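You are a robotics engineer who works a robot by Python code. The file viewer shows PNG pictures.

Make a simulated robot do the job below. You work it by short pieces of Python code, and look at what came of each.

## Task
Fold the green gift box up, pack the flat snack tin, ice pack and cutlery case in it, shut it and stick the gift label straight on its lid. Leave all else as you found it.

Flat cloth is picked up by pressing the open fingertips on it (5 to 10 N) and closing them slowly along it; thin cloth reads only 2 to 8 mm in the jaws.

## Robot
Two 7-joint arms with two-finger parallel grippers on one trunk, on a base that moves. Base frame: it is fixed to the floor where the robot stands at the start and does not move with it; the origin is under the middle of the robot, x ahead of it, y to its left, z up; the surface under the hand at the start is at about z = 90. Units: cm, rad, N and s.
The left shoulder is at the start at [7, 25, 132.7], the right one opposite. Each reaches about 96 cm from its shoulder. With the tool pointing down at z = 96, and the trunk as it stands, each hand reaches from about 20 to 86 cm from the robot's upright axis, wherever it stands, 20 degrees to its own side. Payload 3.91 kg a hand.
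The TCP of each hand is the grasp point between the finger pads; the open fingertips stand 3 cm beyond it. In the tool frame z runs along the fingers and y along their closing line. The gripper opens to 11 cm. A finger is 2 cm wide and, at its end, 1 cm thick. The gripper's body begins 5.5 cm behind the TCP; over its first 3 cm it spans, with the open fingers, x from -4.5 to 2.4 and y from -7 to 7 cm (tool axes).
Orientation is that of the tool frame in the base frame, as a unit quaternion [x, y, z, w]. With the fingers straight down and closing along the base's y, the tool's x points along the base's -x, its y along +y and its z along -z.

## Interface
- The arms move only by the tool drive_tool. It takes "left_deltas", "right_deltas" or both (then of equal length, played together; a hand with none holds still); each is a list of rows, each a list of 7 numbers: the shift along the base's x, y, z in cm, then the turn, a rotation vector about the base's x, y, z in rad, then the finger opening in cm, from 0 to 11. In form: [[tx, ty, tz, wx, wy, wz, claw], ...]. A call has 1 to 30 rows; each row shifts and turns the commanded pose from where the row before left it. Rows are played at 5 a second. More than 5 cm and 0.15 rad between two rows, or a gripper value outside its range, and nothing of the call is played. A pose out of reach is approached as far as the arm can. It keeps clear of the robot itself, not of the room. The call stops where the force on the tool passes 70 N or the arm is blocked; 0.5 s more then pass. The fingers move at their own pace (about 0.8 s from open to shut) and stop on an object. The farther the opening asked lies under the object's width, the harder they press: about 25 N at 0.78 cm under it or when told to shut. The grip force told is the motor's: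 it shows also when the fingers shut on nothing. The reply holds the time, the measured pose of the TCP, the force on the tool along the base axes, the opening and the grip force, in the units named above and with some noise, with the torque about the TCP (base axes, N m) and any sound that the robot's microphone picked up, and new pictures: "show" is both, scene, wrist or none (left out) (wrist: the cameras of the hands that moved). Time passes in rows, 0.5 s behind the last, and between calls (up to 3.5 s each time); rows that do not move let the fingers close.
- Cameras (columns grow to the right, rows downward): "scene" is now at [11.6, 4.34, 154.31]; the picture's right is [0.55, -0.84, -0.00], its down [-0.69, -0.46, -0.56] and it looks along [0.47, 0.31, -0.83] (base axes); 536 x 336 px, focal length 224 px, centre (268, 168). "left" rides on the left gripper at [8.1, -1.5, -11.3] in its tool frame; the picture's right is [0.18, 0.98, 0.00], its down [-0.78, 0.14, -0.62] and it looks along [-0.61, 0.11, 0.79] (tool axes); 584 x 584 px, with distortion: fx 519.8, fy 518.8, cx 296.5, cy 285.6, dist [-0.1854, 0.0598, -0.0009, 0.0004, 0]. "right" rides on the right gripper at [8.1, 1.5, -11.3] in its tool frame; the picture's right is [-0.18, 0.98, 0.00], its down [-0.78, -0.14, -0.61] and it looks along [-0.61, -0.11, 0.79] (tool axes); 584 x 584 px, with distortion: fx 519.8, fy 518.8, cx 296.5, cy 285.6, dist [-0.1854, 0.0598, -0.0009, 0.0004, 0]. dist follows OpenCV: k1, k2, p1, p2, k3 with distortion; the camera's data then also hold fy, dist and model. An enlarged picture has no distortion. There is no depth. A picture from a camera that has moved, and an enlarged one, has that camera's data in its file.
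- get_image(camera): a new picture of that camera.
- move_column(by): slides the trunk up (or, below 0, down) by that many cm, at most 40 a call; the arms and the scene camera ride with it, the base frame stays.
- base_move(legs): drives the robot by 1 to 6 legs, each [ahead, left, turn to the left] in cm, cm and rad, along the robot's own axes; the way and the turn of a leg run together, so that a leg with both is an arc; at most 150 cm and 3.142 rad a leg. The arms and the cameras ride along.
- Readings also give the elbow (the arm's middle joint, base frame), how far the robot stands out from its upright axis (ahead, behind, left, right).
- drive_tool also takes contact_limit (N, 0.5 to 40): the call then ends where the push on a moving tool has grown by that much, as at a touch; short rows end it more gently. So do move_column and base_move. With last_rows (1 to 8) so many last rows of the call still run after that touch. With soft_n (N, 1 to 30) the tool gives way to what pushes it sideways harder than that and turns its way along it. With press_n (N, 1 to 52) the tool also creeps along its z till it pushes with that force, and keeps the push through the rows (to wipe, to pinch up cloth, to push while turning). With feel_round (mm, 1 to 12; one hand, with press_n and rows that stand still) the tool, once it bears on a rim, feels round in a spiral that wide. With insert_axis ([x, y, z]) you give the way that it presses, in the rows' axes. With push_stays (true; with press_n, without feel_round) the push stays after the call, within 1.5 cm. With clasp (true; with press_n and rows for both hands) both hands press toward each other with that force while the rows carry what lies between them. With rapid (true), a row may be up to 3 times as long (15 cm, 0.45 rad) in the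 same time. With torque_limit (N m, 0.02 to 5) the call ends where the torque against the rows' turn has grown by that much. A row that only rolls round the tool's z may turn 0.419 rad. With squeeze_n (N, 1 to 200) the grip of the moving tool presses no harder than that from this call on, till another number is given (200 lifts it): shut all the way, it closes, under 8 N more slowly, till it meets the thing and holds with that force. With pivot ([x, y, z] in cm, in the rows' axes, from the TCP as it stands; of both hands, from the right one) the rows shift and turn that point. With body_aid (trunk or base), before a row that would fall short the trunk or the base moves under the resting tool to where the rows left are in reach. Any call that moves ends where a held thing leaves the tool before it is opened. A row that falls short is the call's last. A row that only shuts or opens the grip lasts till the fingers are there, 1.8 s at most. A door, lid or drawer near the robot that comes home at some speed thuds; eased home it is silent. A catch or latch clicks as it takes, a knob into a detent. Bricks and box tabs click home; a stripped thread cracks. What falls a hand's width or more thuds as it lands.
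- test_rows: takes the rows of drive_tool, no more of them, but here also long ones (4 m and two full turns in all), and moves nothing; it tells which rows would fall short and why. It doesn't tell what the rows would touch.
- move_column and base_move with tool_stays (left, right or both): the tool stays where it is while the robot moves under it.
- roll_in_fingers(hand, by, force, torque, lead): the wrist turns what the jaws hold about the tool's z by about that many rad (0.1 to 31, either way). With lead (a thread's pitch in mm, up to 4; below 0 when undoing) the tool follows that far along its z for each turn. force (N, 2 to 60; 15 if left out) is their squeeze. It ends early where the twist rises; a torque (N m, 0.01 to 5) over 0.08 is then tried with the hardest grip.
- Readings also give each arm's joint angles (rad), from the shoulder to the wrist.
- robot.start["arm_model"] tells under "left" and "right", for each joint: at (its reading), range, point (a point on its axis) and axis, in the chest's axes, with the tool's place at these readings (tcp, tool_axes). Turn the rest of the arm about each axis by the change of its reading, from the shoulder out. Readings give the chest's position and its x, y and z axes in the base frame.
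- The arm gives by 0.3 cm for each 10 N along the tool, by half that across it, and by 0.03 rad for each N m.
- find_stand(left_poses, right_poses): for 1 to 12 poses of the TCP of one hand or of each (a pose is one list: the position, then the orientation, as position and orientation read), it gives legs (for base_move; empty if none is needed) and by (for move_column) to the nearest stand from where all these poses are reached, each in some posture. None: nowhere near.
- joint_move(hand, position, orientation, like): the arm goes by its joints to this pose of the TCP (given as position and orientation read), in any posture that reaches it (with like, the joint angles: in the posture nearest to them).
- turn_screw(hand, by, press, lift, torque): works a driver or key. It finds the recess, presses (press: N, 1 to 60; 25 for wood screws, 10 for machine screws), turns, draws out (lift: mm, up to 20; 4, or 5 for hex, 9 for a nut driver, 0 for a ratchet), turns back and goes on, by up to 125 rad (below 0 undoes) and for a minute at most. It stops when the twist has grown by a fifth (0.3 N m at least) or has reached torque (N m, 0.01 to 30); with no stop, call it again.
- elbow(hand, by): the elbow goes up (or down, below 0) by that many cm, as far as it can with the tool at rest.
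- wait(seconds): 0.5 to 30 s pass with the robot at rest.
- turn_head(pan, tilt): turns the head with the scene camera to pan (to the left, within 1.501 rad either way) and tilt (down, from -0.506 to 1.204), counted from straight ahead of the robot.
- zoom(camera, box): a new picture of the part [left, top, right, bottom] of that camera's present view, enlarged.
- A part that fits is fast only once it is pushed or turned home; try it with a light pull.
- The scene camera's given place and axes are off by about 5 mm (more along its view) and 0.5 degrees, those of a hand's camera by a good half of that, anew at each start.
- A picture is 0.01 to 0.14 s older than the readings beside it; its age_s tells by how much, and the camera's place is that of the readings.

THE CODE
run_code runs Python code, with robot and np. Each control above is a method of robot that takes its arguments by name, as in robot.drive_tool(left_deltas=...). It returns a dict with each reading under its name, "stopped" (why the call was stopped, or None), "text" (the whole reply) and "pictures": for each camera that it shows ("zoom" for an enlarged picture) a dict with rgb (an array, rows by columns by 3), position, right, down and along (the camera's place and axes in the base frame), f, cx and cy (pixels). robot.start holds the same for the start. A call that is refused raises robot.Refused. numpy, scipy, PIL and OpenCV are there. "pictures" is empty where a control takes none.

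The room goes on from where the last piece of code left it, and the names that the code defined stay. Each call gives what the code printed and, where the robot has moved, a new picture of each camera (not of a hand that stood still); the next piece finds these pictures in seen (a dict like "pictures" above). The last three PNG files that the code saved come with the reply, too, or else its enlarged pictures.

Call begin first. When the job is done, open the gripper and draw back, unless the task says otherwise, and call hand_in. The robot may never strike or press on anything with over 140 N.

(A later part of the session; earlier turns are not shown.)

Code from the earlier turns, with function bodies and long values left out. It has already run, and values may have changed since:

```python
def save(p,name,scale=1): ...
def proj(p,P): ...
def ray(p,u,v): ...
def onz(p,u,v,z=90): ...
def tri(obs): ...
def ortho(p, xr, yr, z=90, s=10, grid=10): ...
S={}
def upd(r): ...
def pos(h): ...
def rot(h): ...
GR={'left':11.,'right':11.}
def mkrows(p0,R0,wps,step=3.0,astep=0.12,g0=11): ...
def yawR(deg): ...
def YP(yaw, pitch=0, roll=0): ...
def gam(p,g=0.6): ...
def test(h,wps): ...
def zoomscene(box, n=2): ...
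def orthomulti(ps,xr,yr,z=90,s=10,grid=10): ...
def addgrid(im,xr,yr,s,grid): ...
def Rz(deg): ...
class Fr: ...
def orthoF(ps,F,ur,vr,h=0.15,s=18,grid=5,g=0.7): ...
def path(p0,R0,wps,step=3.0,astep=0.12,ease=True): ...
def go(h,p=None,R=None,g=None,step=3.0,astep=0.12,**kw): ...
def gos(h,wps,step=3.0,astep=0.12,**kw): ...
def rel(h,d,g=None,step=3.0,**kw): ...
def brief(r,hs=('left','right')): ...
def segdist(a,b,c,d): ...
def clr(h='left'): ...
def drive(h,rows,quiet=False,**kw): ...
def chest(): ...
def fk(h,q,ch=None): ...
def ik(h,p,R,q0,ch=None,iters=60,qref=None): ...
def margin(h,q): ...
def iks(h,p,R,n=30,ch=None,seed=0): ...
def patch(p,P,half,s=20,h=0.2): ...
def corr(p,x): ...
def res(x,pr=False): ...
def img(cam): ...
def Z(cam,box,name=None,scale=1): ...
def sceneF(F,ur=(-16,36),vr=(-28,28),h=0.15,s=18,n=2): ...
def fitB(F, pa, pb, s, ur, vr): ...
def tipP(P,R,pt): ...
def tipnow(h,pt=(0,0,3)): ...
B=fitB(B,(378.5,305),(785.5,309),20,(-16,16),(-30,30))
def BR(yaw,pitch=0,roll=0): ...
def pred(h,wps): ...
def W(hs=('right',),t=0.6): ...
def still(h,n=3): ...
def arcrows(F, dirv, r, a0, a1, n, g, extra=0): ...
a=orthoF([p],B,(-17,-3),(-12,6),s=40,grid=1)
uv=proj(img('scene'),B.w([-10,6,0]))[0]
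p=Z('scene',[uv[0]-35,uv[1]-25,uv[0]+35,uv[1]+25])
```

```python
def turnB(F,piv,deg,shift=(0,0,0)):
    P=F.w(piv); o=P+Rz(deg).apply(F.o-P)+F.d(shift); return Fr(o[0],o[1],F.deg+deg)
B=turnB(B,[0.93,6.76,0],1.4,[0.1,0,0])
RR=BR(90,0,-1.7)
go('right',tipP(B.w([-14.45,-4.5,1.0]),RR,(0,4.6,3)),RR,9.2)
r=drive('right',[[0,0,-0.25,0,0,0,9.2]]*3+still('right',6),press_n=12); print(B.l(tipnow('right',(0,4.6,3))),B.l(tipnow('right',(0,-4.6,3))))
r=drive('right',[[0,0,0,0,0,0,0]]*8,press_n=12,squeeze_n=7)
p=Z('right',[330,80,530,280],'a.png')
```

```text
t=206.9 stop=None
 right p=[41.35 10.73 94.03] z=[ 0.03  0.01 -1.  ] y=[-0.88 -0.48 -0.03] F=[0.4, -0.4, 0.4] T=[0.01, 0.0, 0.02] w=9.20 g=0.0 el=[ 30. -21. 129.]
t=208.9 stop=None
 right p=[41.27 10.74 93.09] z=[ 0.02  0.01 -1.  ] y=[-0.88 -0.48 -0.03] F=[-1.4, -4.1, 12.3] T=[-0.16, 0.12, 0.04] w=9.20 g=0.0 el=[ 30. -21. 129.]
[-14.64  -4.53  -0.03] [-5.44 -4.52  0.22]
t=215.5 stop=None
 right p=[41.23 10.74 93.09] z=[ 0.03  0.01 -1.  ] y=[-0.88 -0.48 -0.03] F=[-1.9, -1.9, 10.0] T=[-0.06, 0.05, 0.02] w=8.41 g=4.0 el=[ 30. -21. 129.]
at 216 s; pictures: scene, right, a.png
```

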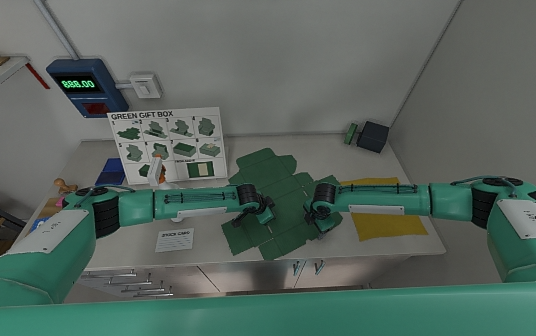

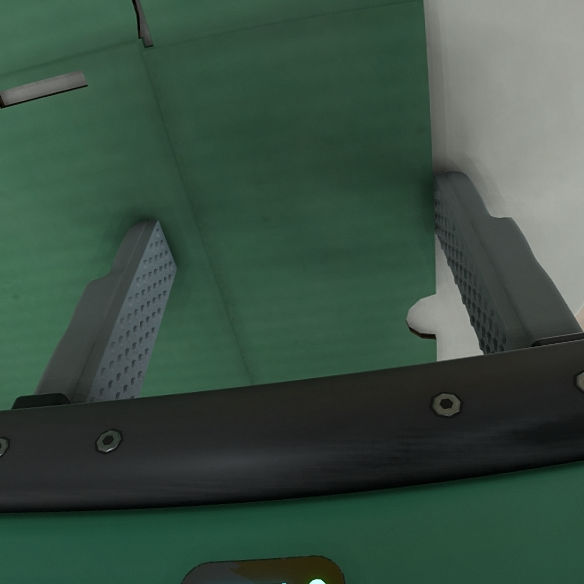

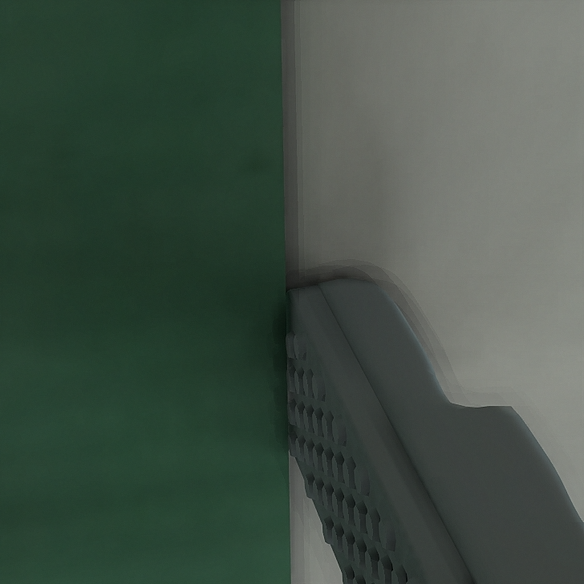

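```python
r=drive('right',[[0,0,0,0,0,0,0]]*4,press_n=12,squeeze_n=7)
ims=[]
for i in range(3):
    piv=rot('right').apply([0,-S['right_grip_width']/2-0.4,3])
    r=drive('right',[[0,0,0]+list(B.d([0,np.radians(0.6),0]))+[0]]*5,press_n=12,pivot=list(piv))
    print(B.l(tipnow('right',(0,S['right_grip_width']/2,3))))
    ims.append(Z('right',[330,80,530,280])['rgb'])
save(gam(np.hstack(ims)),'a.png',0.8)
```

```text
t=218.6 stop=None
 right p=[41.23 10.75 93.09] z=[ 0.03  0.01 -1.  ] y=[-0.88 -0.48 -0.03] F=[-2.8, -3.6, 9.8] T=[-0.03, -0.03, 0.03] w=8.41 g=3.8 el=[ 30. -21. 129.]
t=220.2 stop=None
 right p=[41.41 10.77 93.35] z=[-0.01 -0.01 -1.  ] y=[-0.88 -0.48  0.01] F=[-4.8, -4.8, 13.1] T=[0.22, -0.31, 0.01] w=8.36 g=7.6 el=[ 30. -20. 129.]
[-14.19  -4.57   0.38]
t=221.6 stop=None
 right p=[41.46 10.87 93.49] z=[-0.05 -0.03 -1.  ] y=[-0.87 -0.48  0.06] F=[-5.5, -3.4, 12.7] T=[0.26, -0.42, 0.03] w=8.35 g=7.0 el=[ 31. -20. 129.]
[-14.23  -4.52   0.74]
t=223.0 stop=None
 right p=[41.49 10.92 93.75] z=[-0.09 -0.05 -0.99] y=[-0.87 -0.48  0.11] F=[-6.2, -5.5, 12.7] T=[0.26, -0.42, 0.09] w=8.33 g=6.3 el=[ 31. -19. 129.]
[-14.31  -4.46   1.22]
at 223 s; pictures: scene, right, a.png
```

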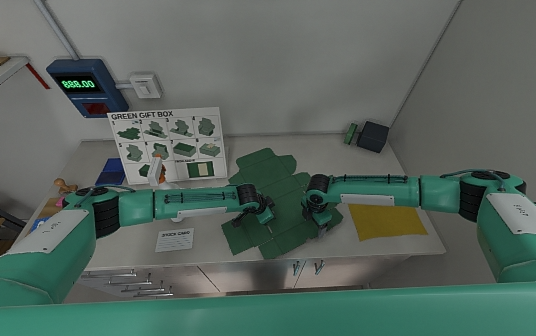

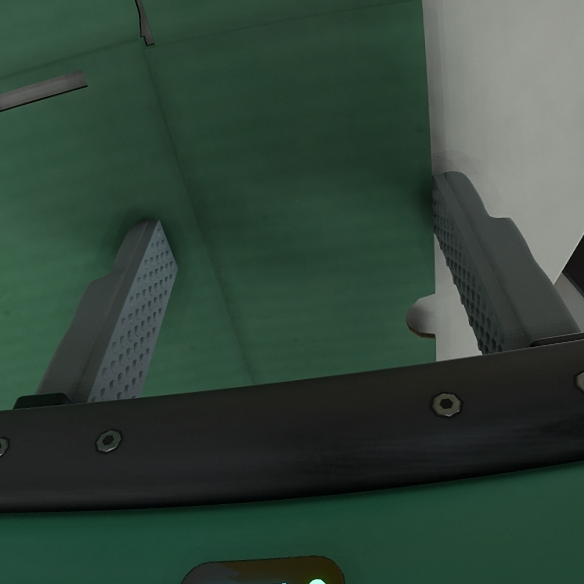

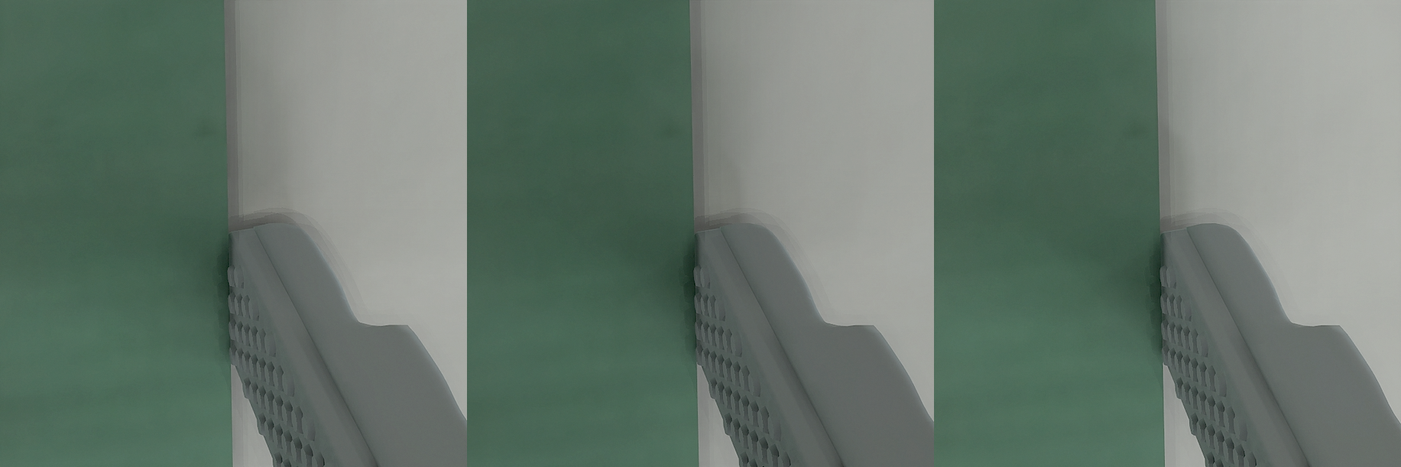

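```python
for i in range(3):
    piv=rot('right').apply([0,-S['right_grip_width']/2-0.4,3])
    r=drive('right',[[0,0,0]+list(B.d([0,np.radians(1.0),0]))+[0]]*8,press_n=12,pivot=list(piv))
    print(B.l(tipnow('right',(0,S['right_grip_width']/2,3))))
    if r['bad'] or S['right_grip_width']<7: break
def look(P,half=35,name='a.png',g=0.7,scale=2):
    uv=proj(img('scene'),P)[0]
    p=Z('scene',[uv[0]-half,uv[1]-half*0.627,uv[0]+half,uv[1]+half*0.627]); 
    if name: save(gam(p,g),name,scale)
    return p
p=look(B.w([-5,3,0]),55)
```

```text
t=227.0 stop=None
 right p=[42.09 11.1  94.28] z=[-0.21 -0.11 -0.97] y=[-0.85 -0.47  0.24] F=[-4.2, -3.7, 15.7] T=[0.3, -0.6, 0.06] w=8.29 g=4.5 el=[ 32. -17. 129.]
[-13.96  -4.59   2.34]
t=229.2 stop=None
 right p=[42.9  11.78 94.62] z=[-0.33 -0.18 -0.93] y=[-0.81 -0.45  0.37] F=[6.0, 2.4, 9.2] T=[0.24, -0.45, 0.02] w=6.38 g=1.5 el=[ 34. -14. 129.]
[-12.27  -4.4    3.03]
at 229 s; pictures: scene, right, a.png
```

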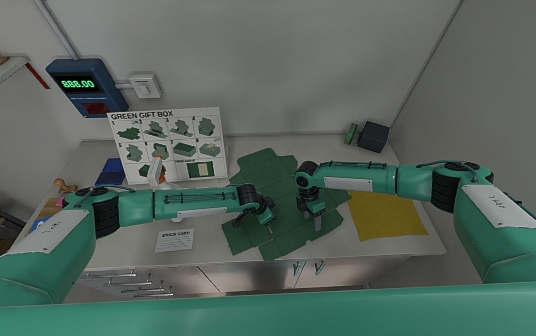

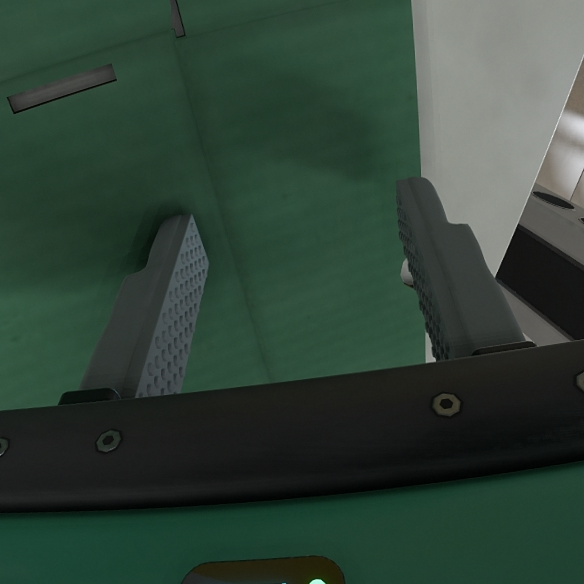

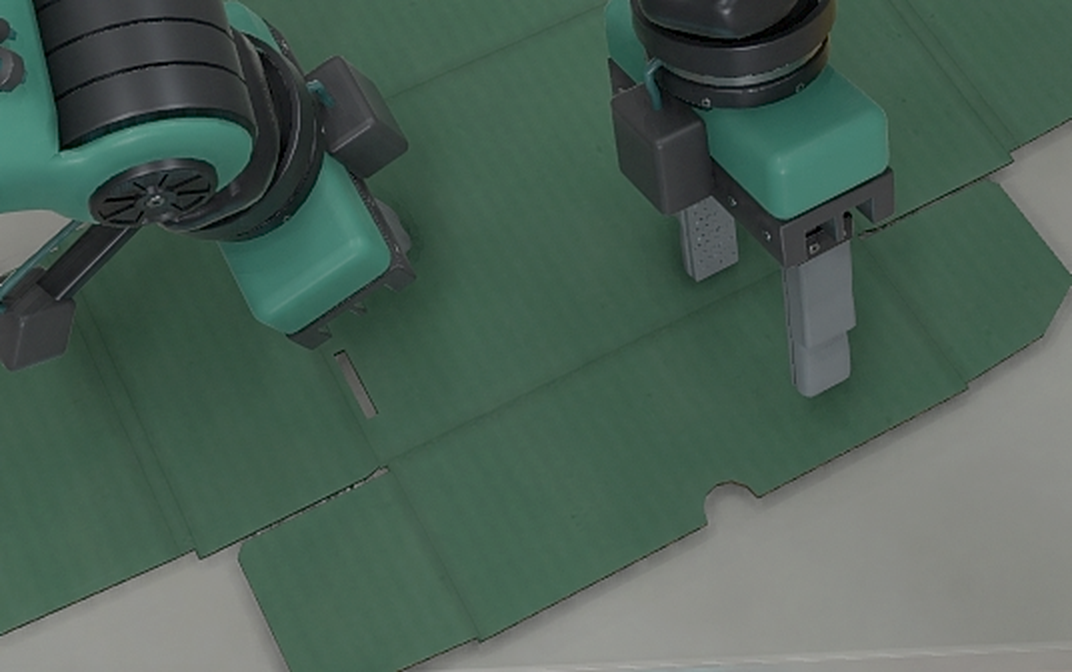

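```python
r=rel('right',[0,0,3],g=6,squeeze_n=200,quiet=True)
RR=BR(90,0,-2)
go('right',tipP(B.w([-15,-2.7,4]),RR,(0,3,3)),RR,6)
rel('left',[0,0,2],quiet=True)
RL=BR(-90,35)
go('left',tipP(B.w([4.5,-1.5,2]),RL,(0,0,3)),RL,0)
pr=img('right'); pl=img('left')
save(np.hstack([orthoF([pr],B,(-17,8),(-13,13),h=0.25,s=22,grid=1),orthoF([pl],B,(-17,8),(-13,13),h=0.25,s=22,grid=1)]),'a.png')
```

```text
t=234.0 stop=None
 right p=[38.65 11.42 97.1 ] z=[ 0.02  0.01 -1.  ] y=[-0.88 -0.48 -0.03] F=[-0.3, -0.2, -0.1] T=[-0.03, 0.03, 0.01] w=5.98 g=0.1 el=[ 29. -22. 129.]
t=236.2 stop=None
 left p=[51.88 22.   94.29] z=[ 0.28 -0.5  -0.82] y=[0.88 0.48 0.  ] F=[-0.5, 0.3, -0.1] T=[0.0, 0.0, 0.01] w=0.02 g=18.6 el=[ 30.  62. 124.]
at 236 s; pictures: scene, right, left, a.png
```

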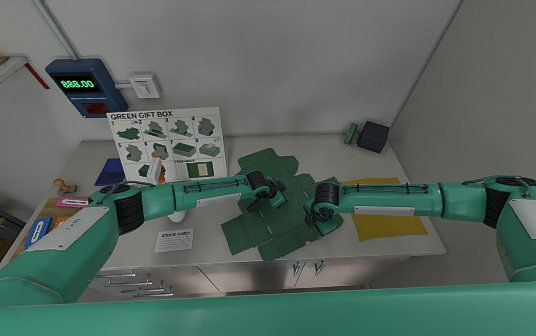

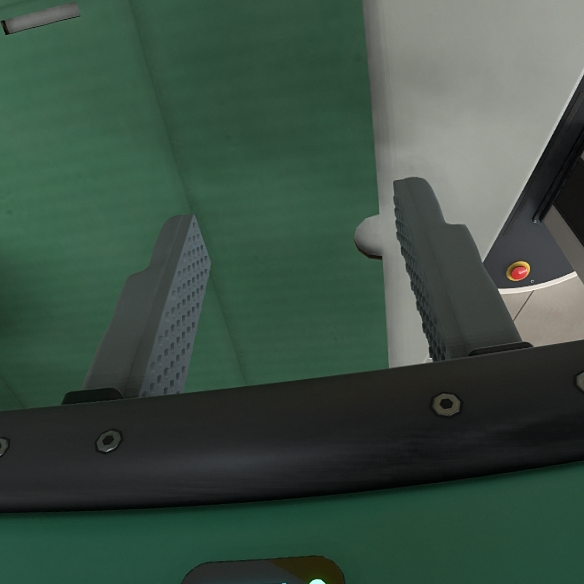

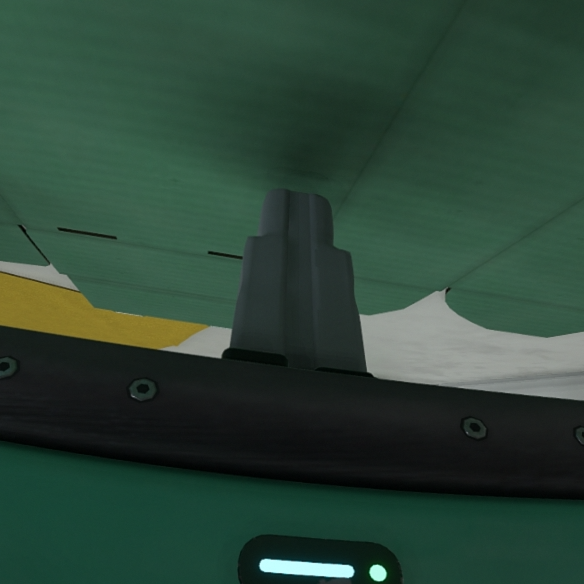

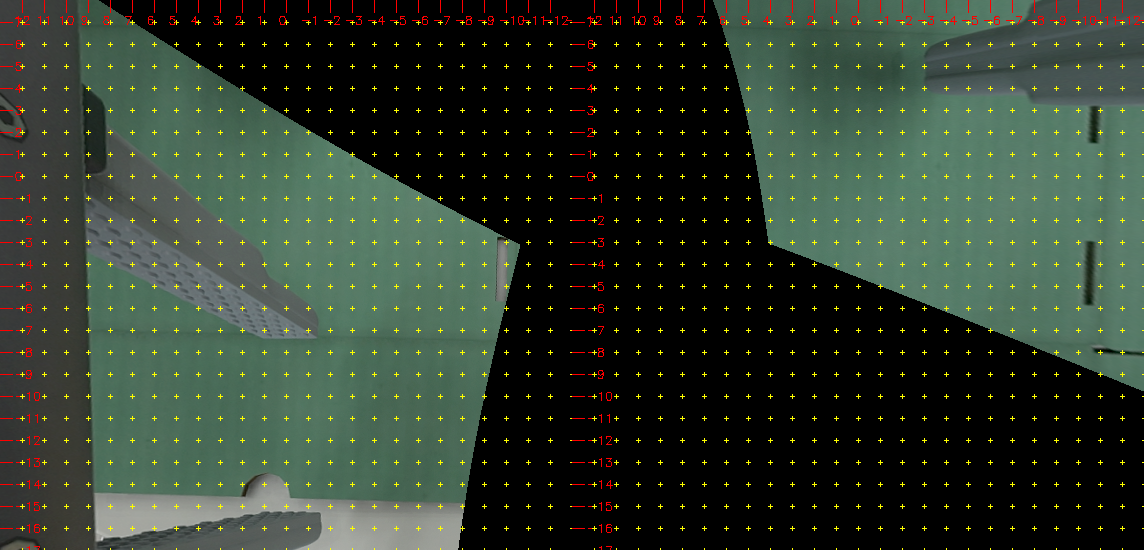

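```python
B=turnB(B,[0,0,0],-1.5,[-0.3,0.4,0])
def pin(h,n=15):
    r=rel(h,[0,0,-3],step=0.2,contact_limit=3,quiet=True) if False else None
    return drive(h,still(h,7),press_n=n,push_stays=True,insert_axis=[0,0,-1])
def poserows(poses):
    rows=[]
    for (p0,R0,g0),(p1,R1,g1) in zip(poses[:-1],poses[1:]):
        rows+=mkrows(p0,R0,[(p1,R1,g1)],4.0,0.14)
    return rows
rel('left',[0,0,-0.9],quiet=True); pin('left',18)
def padpose(u,v,w,tilt,g=6,yaw=90,s=1):
    R=BR(yaw,0,-tilt*s); return (tipP(B.w([u,v,w]),R,(0,s*g/2,3)),R,g)
v=-2.6
P0=padpose(-14.7,v,0.5,2); go('right',P0[0],P0[1],6,quiet=True)
ps=[P0,padpose(-14.7,v,0.25,2),padpose(-14.7,v,0.04,2),padpose(-14.5,v,0.02,2),padpose(-14.3,v,0.02,2),padpose(-14.1,v,0.02,2),padpose(-13.9,v,0.02,2)]
r=drive('right',poserows(ps)+still('right',3)); print(B.l(tipnow('right',(0,3,3))))
p=Z('right',[300,100,500,300],'a.png')
```

```text
t=238.6 stop=None
 left p=[51.95 21.99 93.23] z=[ 0.28 -0.51 -0.81] y=[0.88 0.48 0.  ] F=[-1.9, 3.1, 17.8] T=[-0.02, -0.03, 0.0] w=0.02 g=18.9 el=[ 29.  61. 124.]
t=242.4 stop=None
 right p=[38.7  12.17 93.28] z=[ 0.03  0.01 -1.  ] y=[-0.89 -0.46 -0.03] F=[-7.4, -4.1, 3.7] T=[-0.05, 0.13, 0.01] w=6.12 g=2.8 el=[ 29. -21. 128.]
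[-14.23  -2.74   0.2 ]
at 242 s; pictures: scene, right, left, a.png
```

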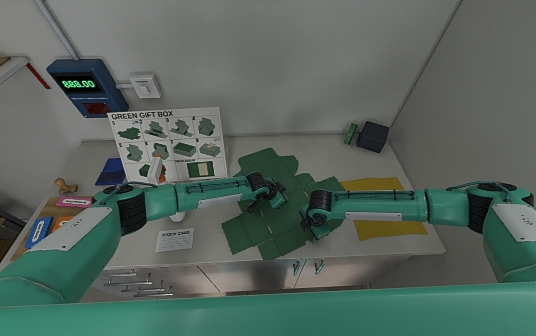

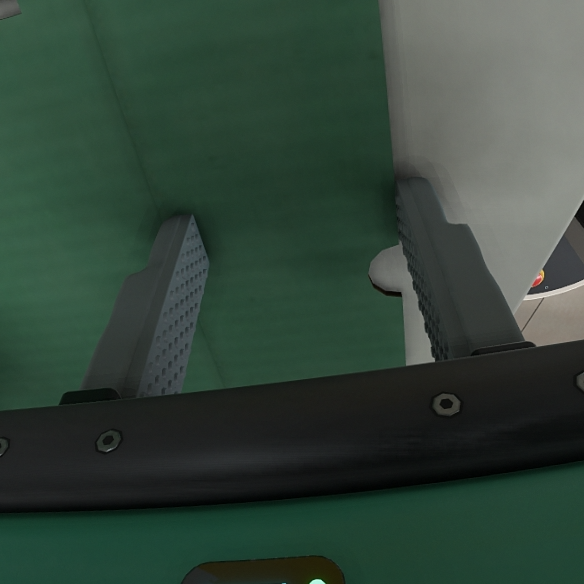

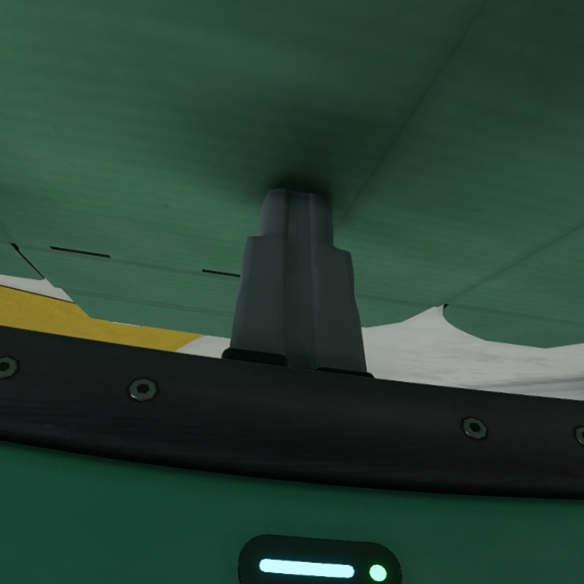

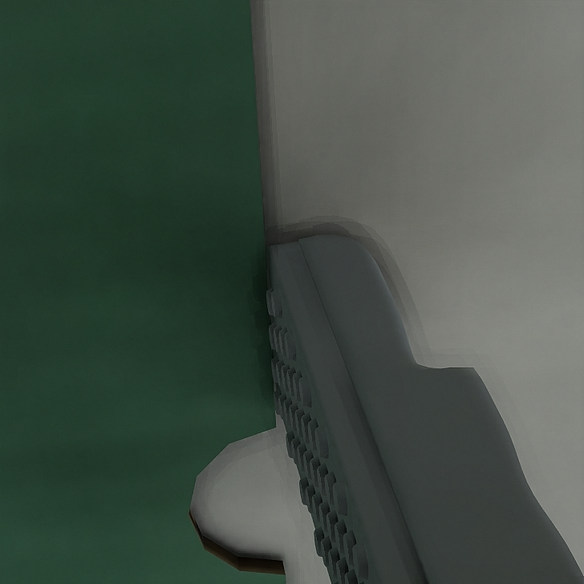

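```python
def arcpt(th,r=7.2,off=0.2): 
    t=np.radians(th); return -6.9-r*np.cos(t)+off, r*np.sin(t)+0.02
ps=[padpose(-13.9,v,0.02,2)]
for th,tl,off in [(1.5,2,0.2),(3,4,0.22),(4.5,8,0.24),(6,13,0.28),(7.5,18,0.32),(9,23,0.36),(10,28,0.4)]:
    u,w=arcpt(th,off=off); ps.append(padpose(u,v,w,tl))
r=drive('right',poserows(ps)+still('right',3)); print(B.l(tipnow('right',(0,3,3)))); last=ps[-1]
p=Z('right',[300,100,500,300]); save(gam(p),'a.png')
```

```text
t=244.5 stop=None
 right p=[37.77 11.85 95.4 ] z=[ 0.42  0.21 -0.88] y=[-0.78 -0.41 -0.47] F=[0.2, 1.5, 0.8] T=[0.0, 0.02, 0.02] w=5.99 g=0.1 el=[ 23. -26. 126.]
[-13.51  -2.61   1.34]
at 245 s; pictures: scene, right, a.png
```

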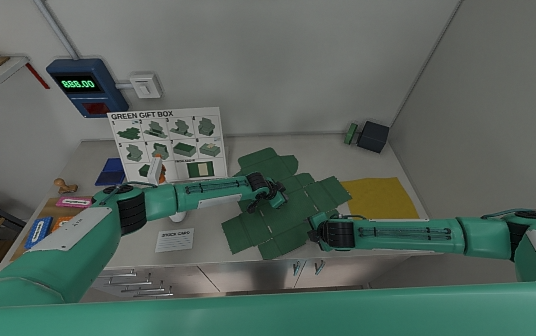

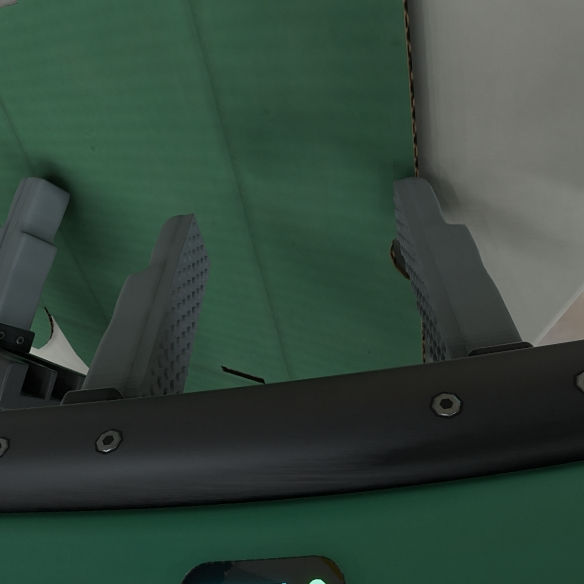

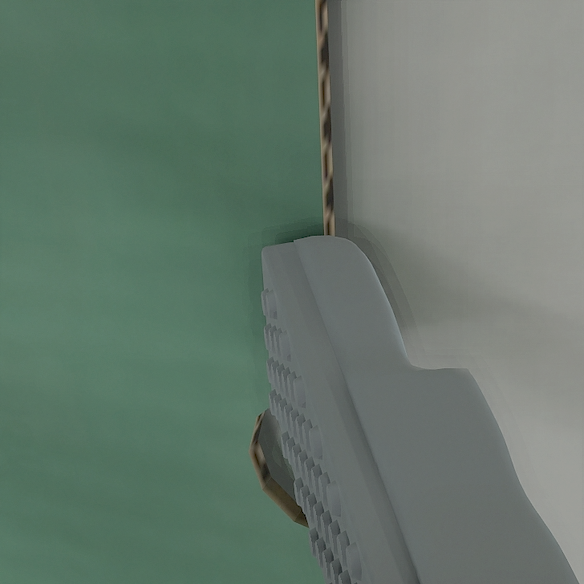

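```python
P0=padpose(-15.0,v,1.5,7); go('right',P0[0],P0[1],6,quiet=True)
P0=padpose(-14.8,v,0.4,7); go('right',P0[0],P0[1],6,quiet=True)
r=drive('right',still('right',6),press_n=3,insert_axis=[0,0,-1]); print(B.l(tipnow('right',(0,3,3))))
p=Z('right',[300,100,500,300]); a=gam(p)
r=drive('right',[list(B.d([0.12,0,0]))+[0,0,0,6]]*7+still('right',3)); print(B.l(tipnow('right',(0,3,3))))
p=Z('right',[300,100,500,300]); save(np.hstack([a,gam(p)]),'a.png')
W(('left',))
```

```text
t=248.3 stop=None
 right p=[37.98 11.84 93.5 ] z=[ 0.1   0.06 -0.99] y=[-0.88 -0.46 -0.12] F=[-1.2, -0.3, 3.6] T=[-0.05, 0.15, -0.01] w=5.99 g=0.1 el=[ 28. -22. 128.]
[-14.74  -2.68   0.17]
t=250.4 stop=None
 right p=[38.57 12.22 93.53] z=[ 0.1   0.06 -0.99] y=[-0.88 -0.46 -0.12] F=[-0.2, 0.2, 2.4] T=[-0.06, 0.1, -0.01] w=6.02 g=0.7 el=[ 28. -22. 128.]
[-14.04  -2.62   0.2 ]
t=251.0 stop=None
 left p=[52.2  21.91 93.29] z=[ 0.29 -0.51 -0.81] y=[0.87 0.49 0.01] F=[1.5, 4.1, 17.3] T=[-0.01, -0.1, 0.03] w=0.02 g=18.6 el=[ 29.  61. 124.]
at 251 s; pictures: scene, right, a.png
```

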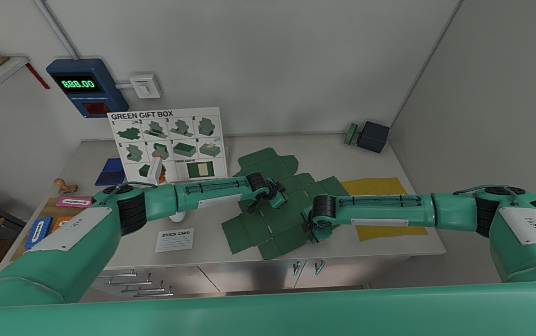

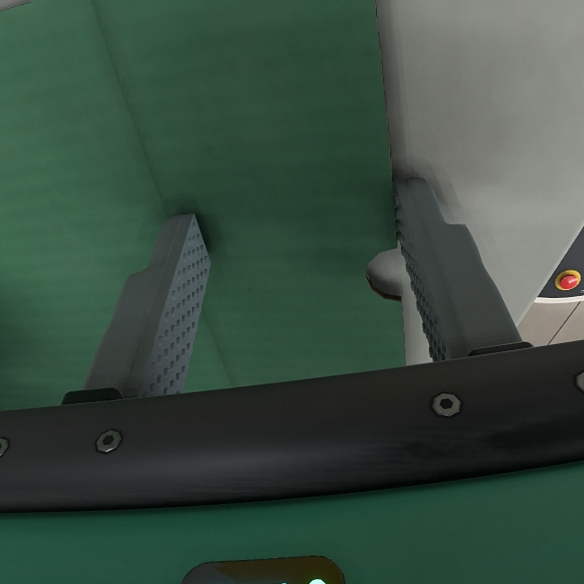

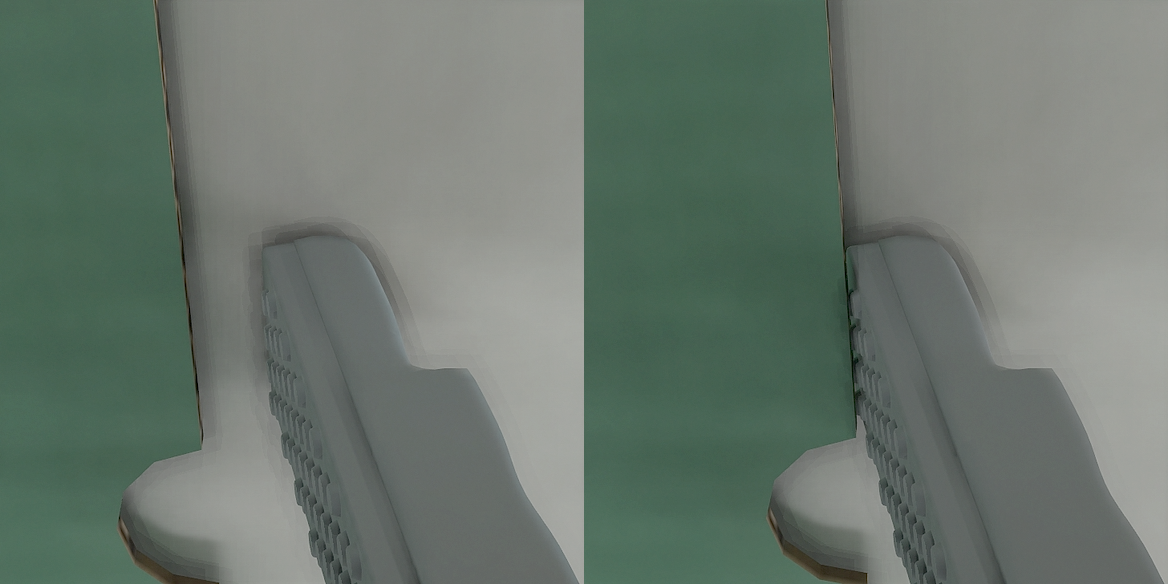

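```python
ims=[]
r=drive('right',[list(B.d([0.1,0,0]))+[0,0,0,6]]*3+still('right',2)); print(B.l(tipnow('right',(0,3,3)))); ims.append(Z('right',[330,130,470,270])['rgb'])
for i in range(2):
    r=drive('right',[list(B.d([0.025,0,0.1]))+[0,0,0,6]]*4+still('right',2)); print(B.l(tipnow('right',(0,3,3)))); ims.append(Z('right',[330,130,470,270])['rgb'])
save(gam(np.hstack(ims)),'a.png',0.8)
```

```text
t=252.1 stop=None
 right p=[38.64 12.34 93.41] z=[ 0.09  0.05 -0.99] y=[-0.88 -0.46 -0.11] F=[-5.6, -1.6, 2.7] T=[-0.14, 0.23, -0.1] w=6.10 g=3.5 el=[ 29. -22. 127.]
[-13.96  -2.54   0.11]
t=253.5 stop=None
 right p=[38.76 12.21 93.49] z=[ 0.09  0.05 -0.99] y=[-0.88 -0.46 -0.11] F=[-7.1, -4.4, -0.2] T=[-0.09, 0.2, -0.03] w=6.14 g=3.4 el=[ 29. -21. 128.]
[-13.9   -2.72   0.18]
t=254.8 stop=None
 right p=[38.74 12.28 93.96] z=[ 0.09  0.05 -0.99] y=[-0.88 -0.46 -0.11] F=[-5.9, -3.1, -0.4] T=[-0.07, 0.1, -0.03] w=6.12 g=3.6 el=[ 29. -22. 128.]
[-13.89  -2.65   0.65]
at 255 s; pictures: scene, right, a.png
```

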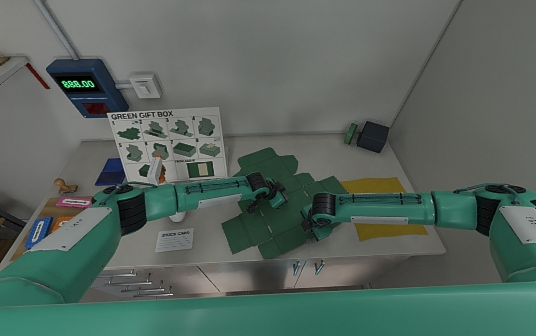

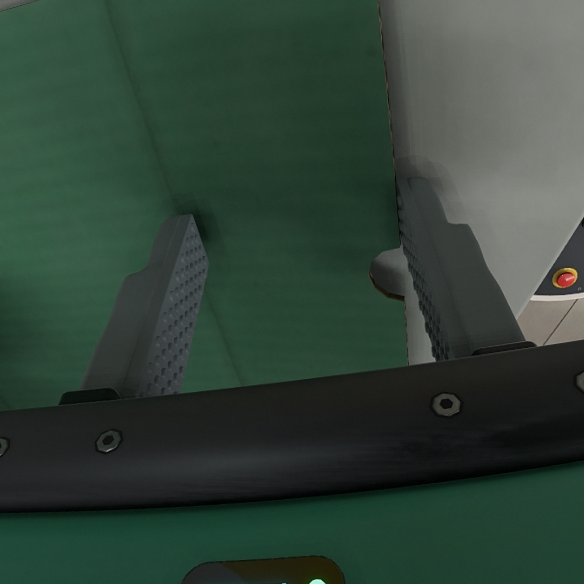

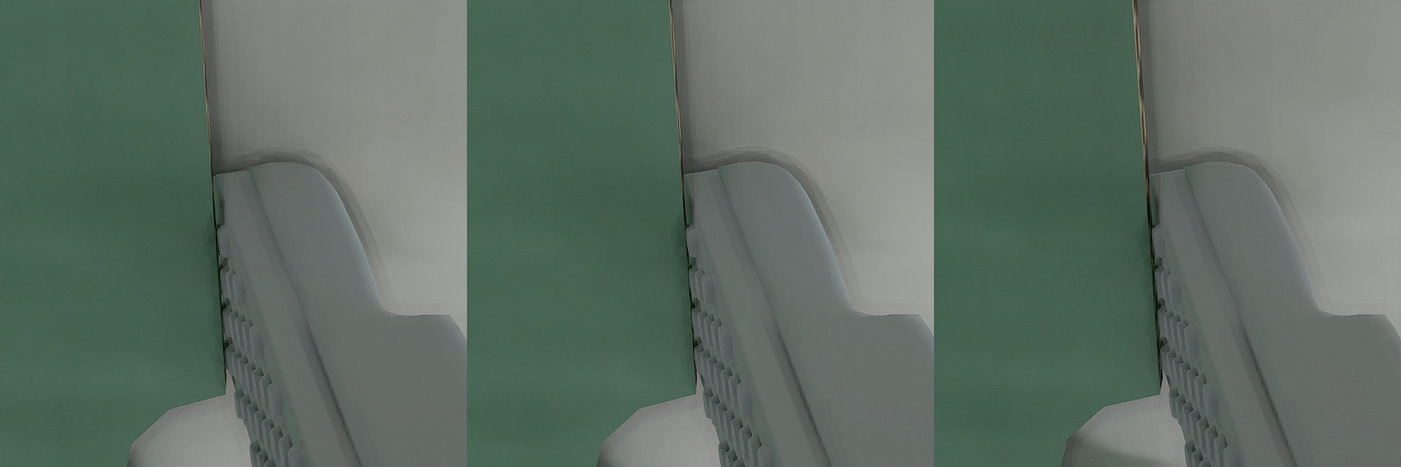

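```python
ims=[]; th=5
for i in range(4):
    r=drive('right',arcrows(B,[1,0,0],7.2,th,th+6,4,6,0.06)+still('right',2)); th+=6; print(th,B.l(tipnow('right',(0,3,3))),B.R.inv().apply(S['right_wrist_force'])); ims.append(Z('right',[330,130,470,270])['rgb'])
    if np.linalg.norm(S['right_wrist_force'])<1.5: break
save(gam(np.hstack(ims)),'a.png',0.6)
```

```text
t=256.1 stop=None
 right p=[38.91 12.37 94.69] z=[ 0.09  0.05 -0.99] y=[-0.88 -0.46 -0.11] F=[-7.3, -1.7, -0.8] T=[-0.05, 0.21, -0.04] w=6.12 g=3.5 el=[ 29. -22. 128.]
11 [-13.7   -2.65   1.38] [-7.27  1.84 -0.8 ]
t=257.4 stop=None
 right p=[39.17 12.41 95.34] z=[ 0.1   0.05 -0.99] y=[-0.88 -0.46 -0.11] F=[-7.7, -3.3, -1.2] T=[-0.1, 0.19, -0.02] w=6.14 g=4.5 el=[ 29. -22. 128.]
17 [-13.44  -2.74   2.03] [-8.36  0.6  -1.2 ]
t=258.7 stop=None
 right p=[39.37 12.65 96.19] z=[ 0.1   0.05 -0.99] y=[-0.88 -0.46 -0.11] F=[-6.4, -4.6, -0.6] T=[-0.09, 0.2, 0.04] w=6.13 g=4.0 el=[ 29. -22. 128.]
23 [-13.16  -2.62   2.88] [-7.8  -1.15 -0.6 ]
t=260.0 stop=None
 right p=[39.84 12.76 96.92] z=[ 0.1   0.05 -0.99] y=[-0.88 -0.46 -0.11] F=[-7.1, -2.7, -0.1] T=[-0.11, 0.16, -0.01] w=6.15 g=3.7 el=[ 29. -22. 129.]
29 [-12.69  -2.73   3.61] [-7.55  0.85 -0.1 ]
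at 260 s; pictures: scene, right, a.png
```

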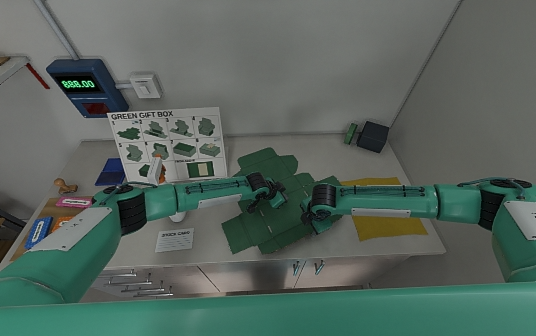

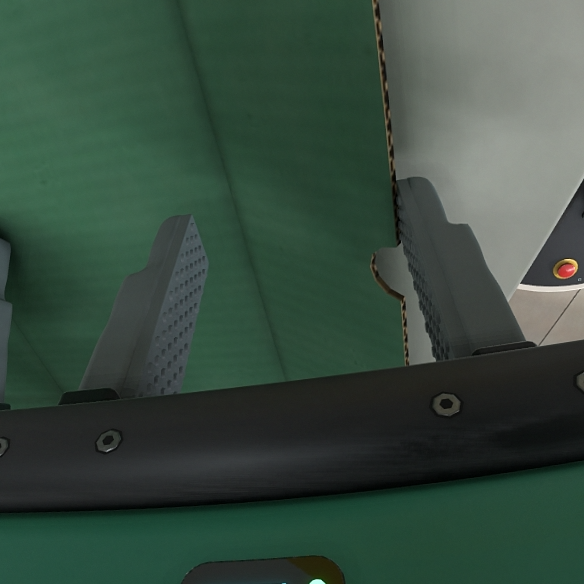

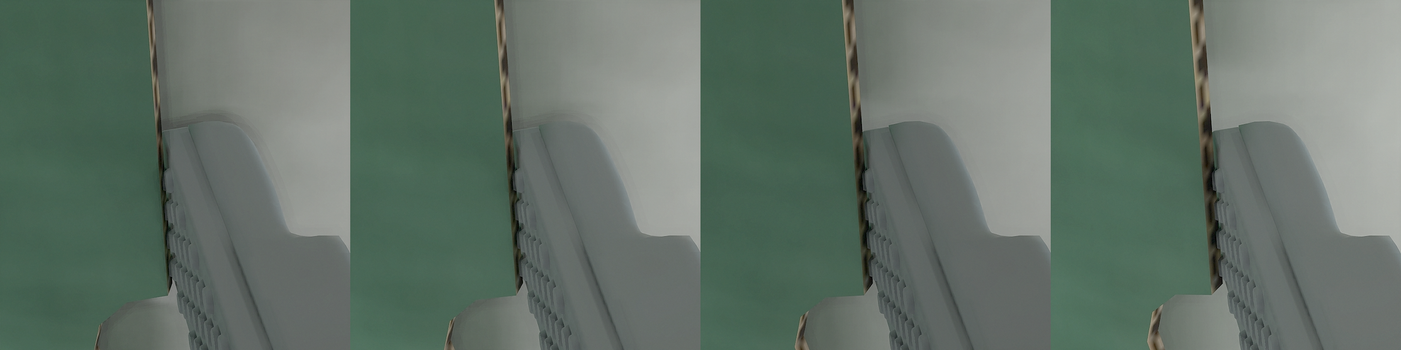

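```python
def FB(h): return B.R.inv().apply(S[h+'_wrist_force'])
def lp(h,pt): return B.l(tipnow(h,pt))
u0,w0=-12.45,3.6
ps=[padpose(u0,v,w0,7)]
for th,tl,g,dw in [(35,8,6,0),(41,10,5.5,0.1),(47,12,5,0.2),(53,14,4.5,0.5),(60,16,4,0.9)]:
    u,w=arcpt(th,off=0.75); ps.append(padpose(u,v,w-dw,tl,g))
r=drive('right',poserows(ps)+[[0]*6+[4]]*3); print(lp('right',(0,2,3)),FB('right'))
ps=[ps[-1]]
for (u,w,tl,g) in [(-9.2,5.3,18,3.5),(-8.5,5.3,20,3),(-7.8,5.3,20,3),(-7.0,5.3,20,3)]: ps.append(padpose(u,v,w,tl,g))
if not r['bad']:
    r=drive('right',poserows(ps)+[[0]*6+[3]]*3); print(lp('right',(0,1.5,3)),FB('right'))
p=look(B.w([-5,3,3]),55)
```

```text
t=261.7 stop=None
 right p=[41.2  13.57 98.91] z=[ 0.24  0.12 -0.96] y=[-0.85 -0.45 -0.27] F=[-3.9, -2.8, 0.6] T=[-0.07, 0.12, 0.03] w=4.12 g=1.8 el=[ 28. -23. 129.]
[-9.58 -2.63  5.49] [-4.75 -0.7   0.6 ]
t=263.2 stop=None
 right p=[42.83 14.41 98.69] z=[ 0.3   0.16 -0.94] y=[-0.84 -0.43 -0.33] F=[-4.4, -2.5, 2.7] T=[-0.06, 0.14, -0.01] w=3.04 g=1.7 el=[ 28. -23. 129.]
[-7.03 -2.62  5.36] [-5.06 -0.21  2.7 ]
at 263 s; pictures: scene, right, a.png
```

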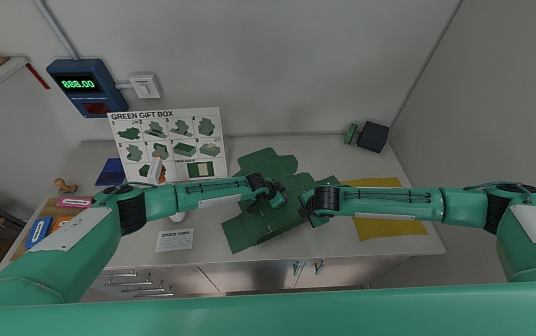

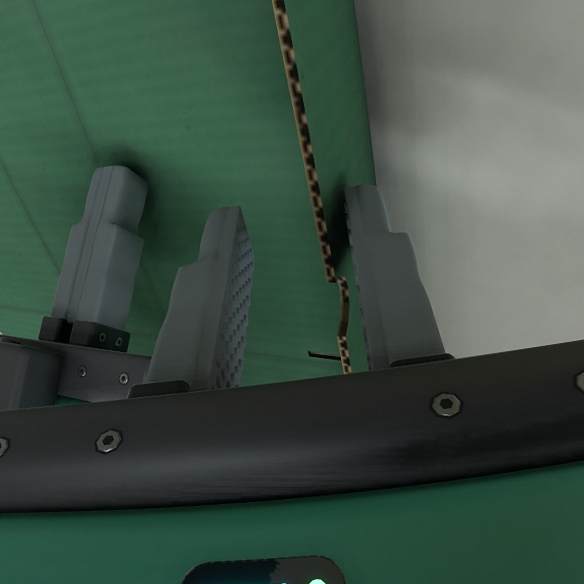

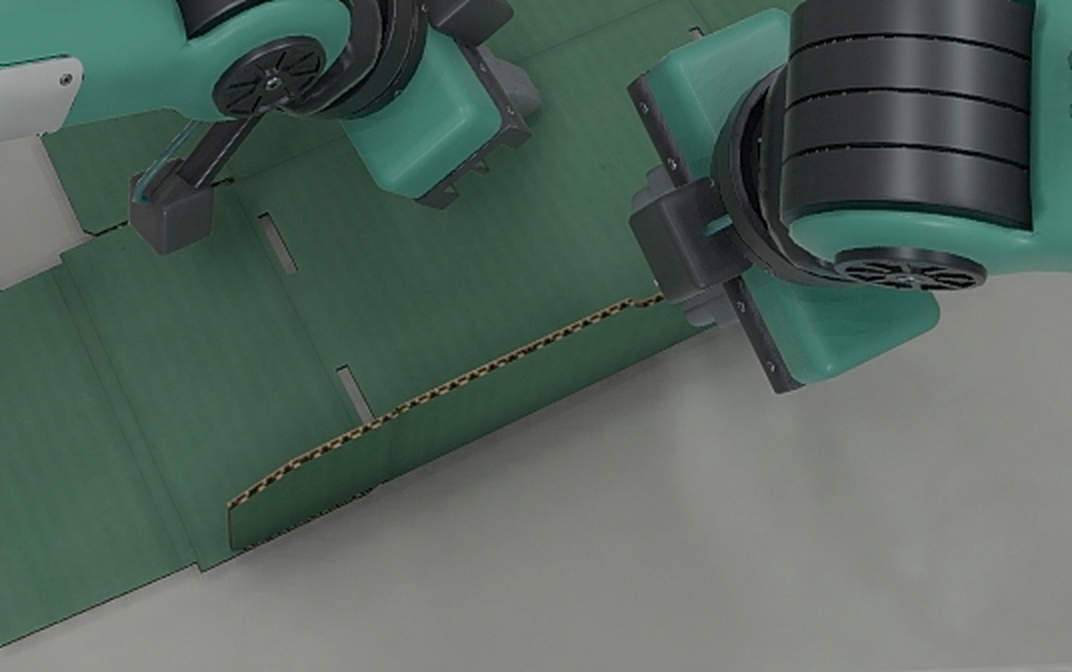

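```python
def edge_angle(p,uv,F,hp,out,r):
    # ray through pixel meets the cylinder round the hinge; hp: hinge point, out: flat direction (box frame)
    o=F.l(p['position'])-np.array(hp,float); d=F.R.inv().apply(ray(p,*uv)); out=np.array(out,float)
    o2=np.array([o@out,o[2]]); d2=np.array([d@out,d[2]])
    a=d2@d2; b=2*o2@d2; c=o2@o2-r*r; D=b*b-4*a*c
    if D<0: return None
    return [round(float(np.degrees(np.arctan2(*(o2+t*d2)[::-1]))),1) for t in ((-b-D**.5)/(2*a),(-b+D**.5)/(2*a))]
for i in range(6):
    r=drive('right',[list(B.d([-0.25,0,0]))+[0,0,0,3]]*2+still('right',4),quiet=True); print(lp('right',(0,1.5,3)),FB('right'))
pr=img('right'); save(pr,'a.png',1.5)
```

```text
[-7.53 -2.56  5.27] [-2.81  0.21  0.5 ]
[-7.87 -2.75  5.27] [-0.33 -1.29 -1.6 ]
[-8.35 -2.49  5.33] [-1.12 -0.21 -1.5 ]
[-8.83 -2.61  5.26] [-0.64 -1.02 -0.2 ]
[-9.32 -2.63  5.27] [-0.75  0.5  -0.7 ]
[-9.79 -2.51  5.29] [ 0.32  0.4  -0.1 ]
at 271 s; pictures: scene, right, a.png
```

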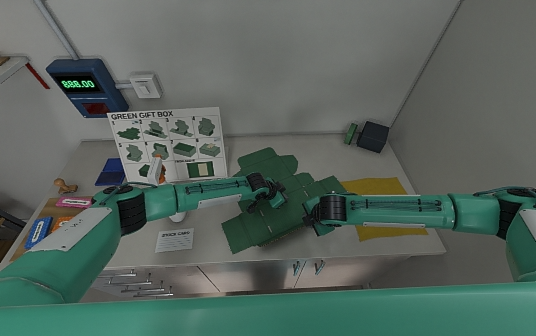

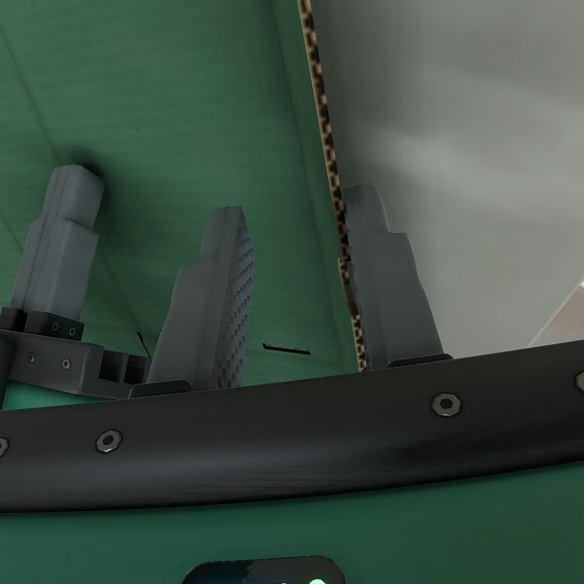

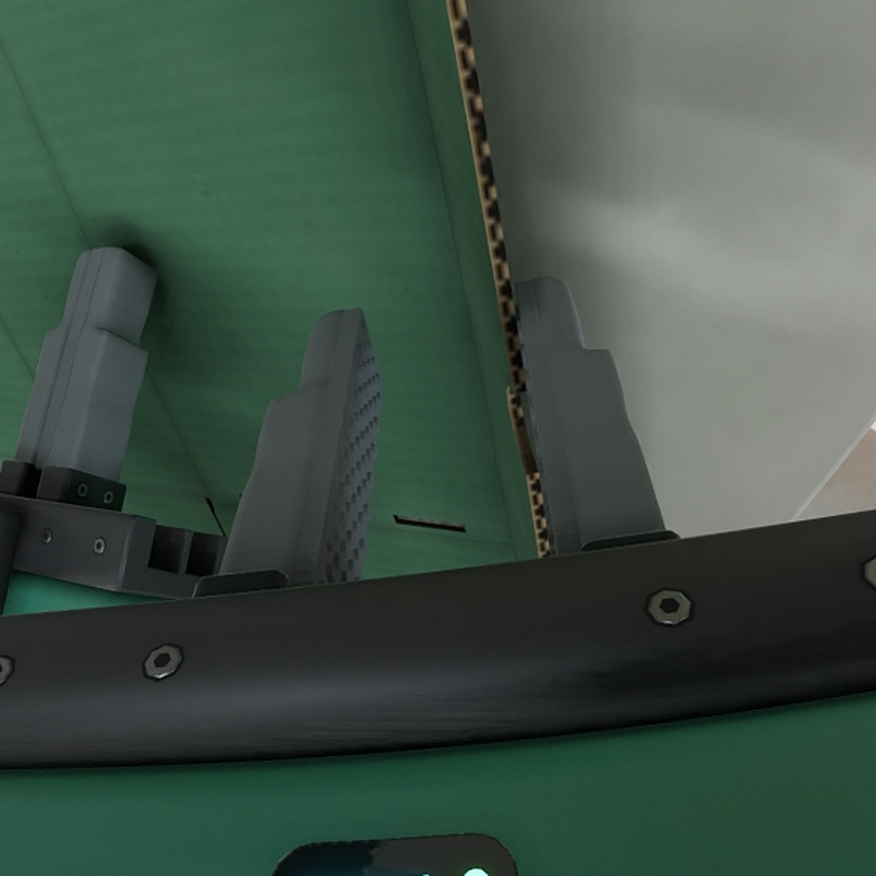

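```python
ims=[]
for i in range(3):
    r=drive('right',[list(B.d([-0.4,0,-0.2]))+[0,0,0,3+i+1]]*2+still('right',0)+[[0]*6+[3+i+1]]*3,quiet=True); print(lp('right',(0,GR['right']/2,3)),FB('right')); ims.append(img('right')['rgb'][:400,150:])
pr=img('right'); save(np.hstack(ims),'a.png',1)
```

```text
[-11.15  -2.6    4.66] [-0.62  0.54 -0.4 ]
[-12.47  -2.44   4.11] [0.45 0.22 0.3 ]
[-13.63  -2.59   3.52] [-0.05 -0.54  0.  ]
at 274 s; pictures: scene, right, a.png
```

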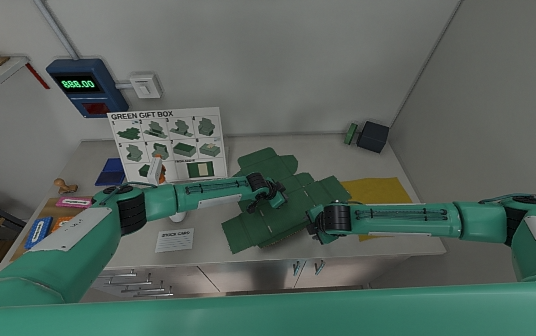

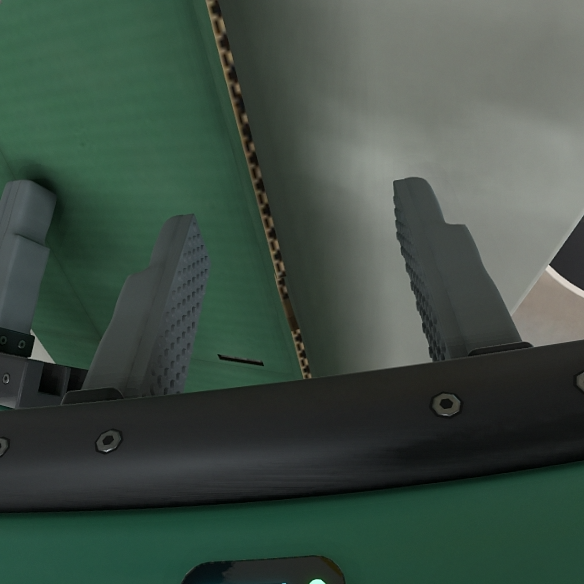

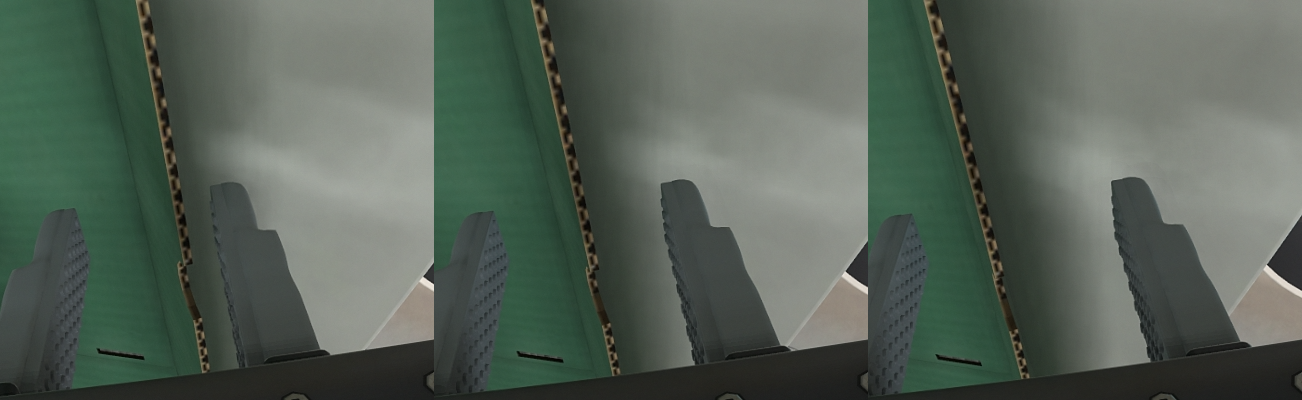

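```python
for uv in [(214,5),(250,160),(280,265)]: print(edge_angle(pr,uv,B,[-6.7,0,0.2],[-1,0,0],7.1))
print(S['right_elbow'])
save(orthoF([pr],B,(-17,8),(-13,13),h=0.25,s=25,grid=1),'a.png')
```

```text
[56.6, -115.6]
[56.9, -116.2]
[55.9, -114.2]
[25.64, -24.95, 128.55]
at 274 s; pictures: a.png
```

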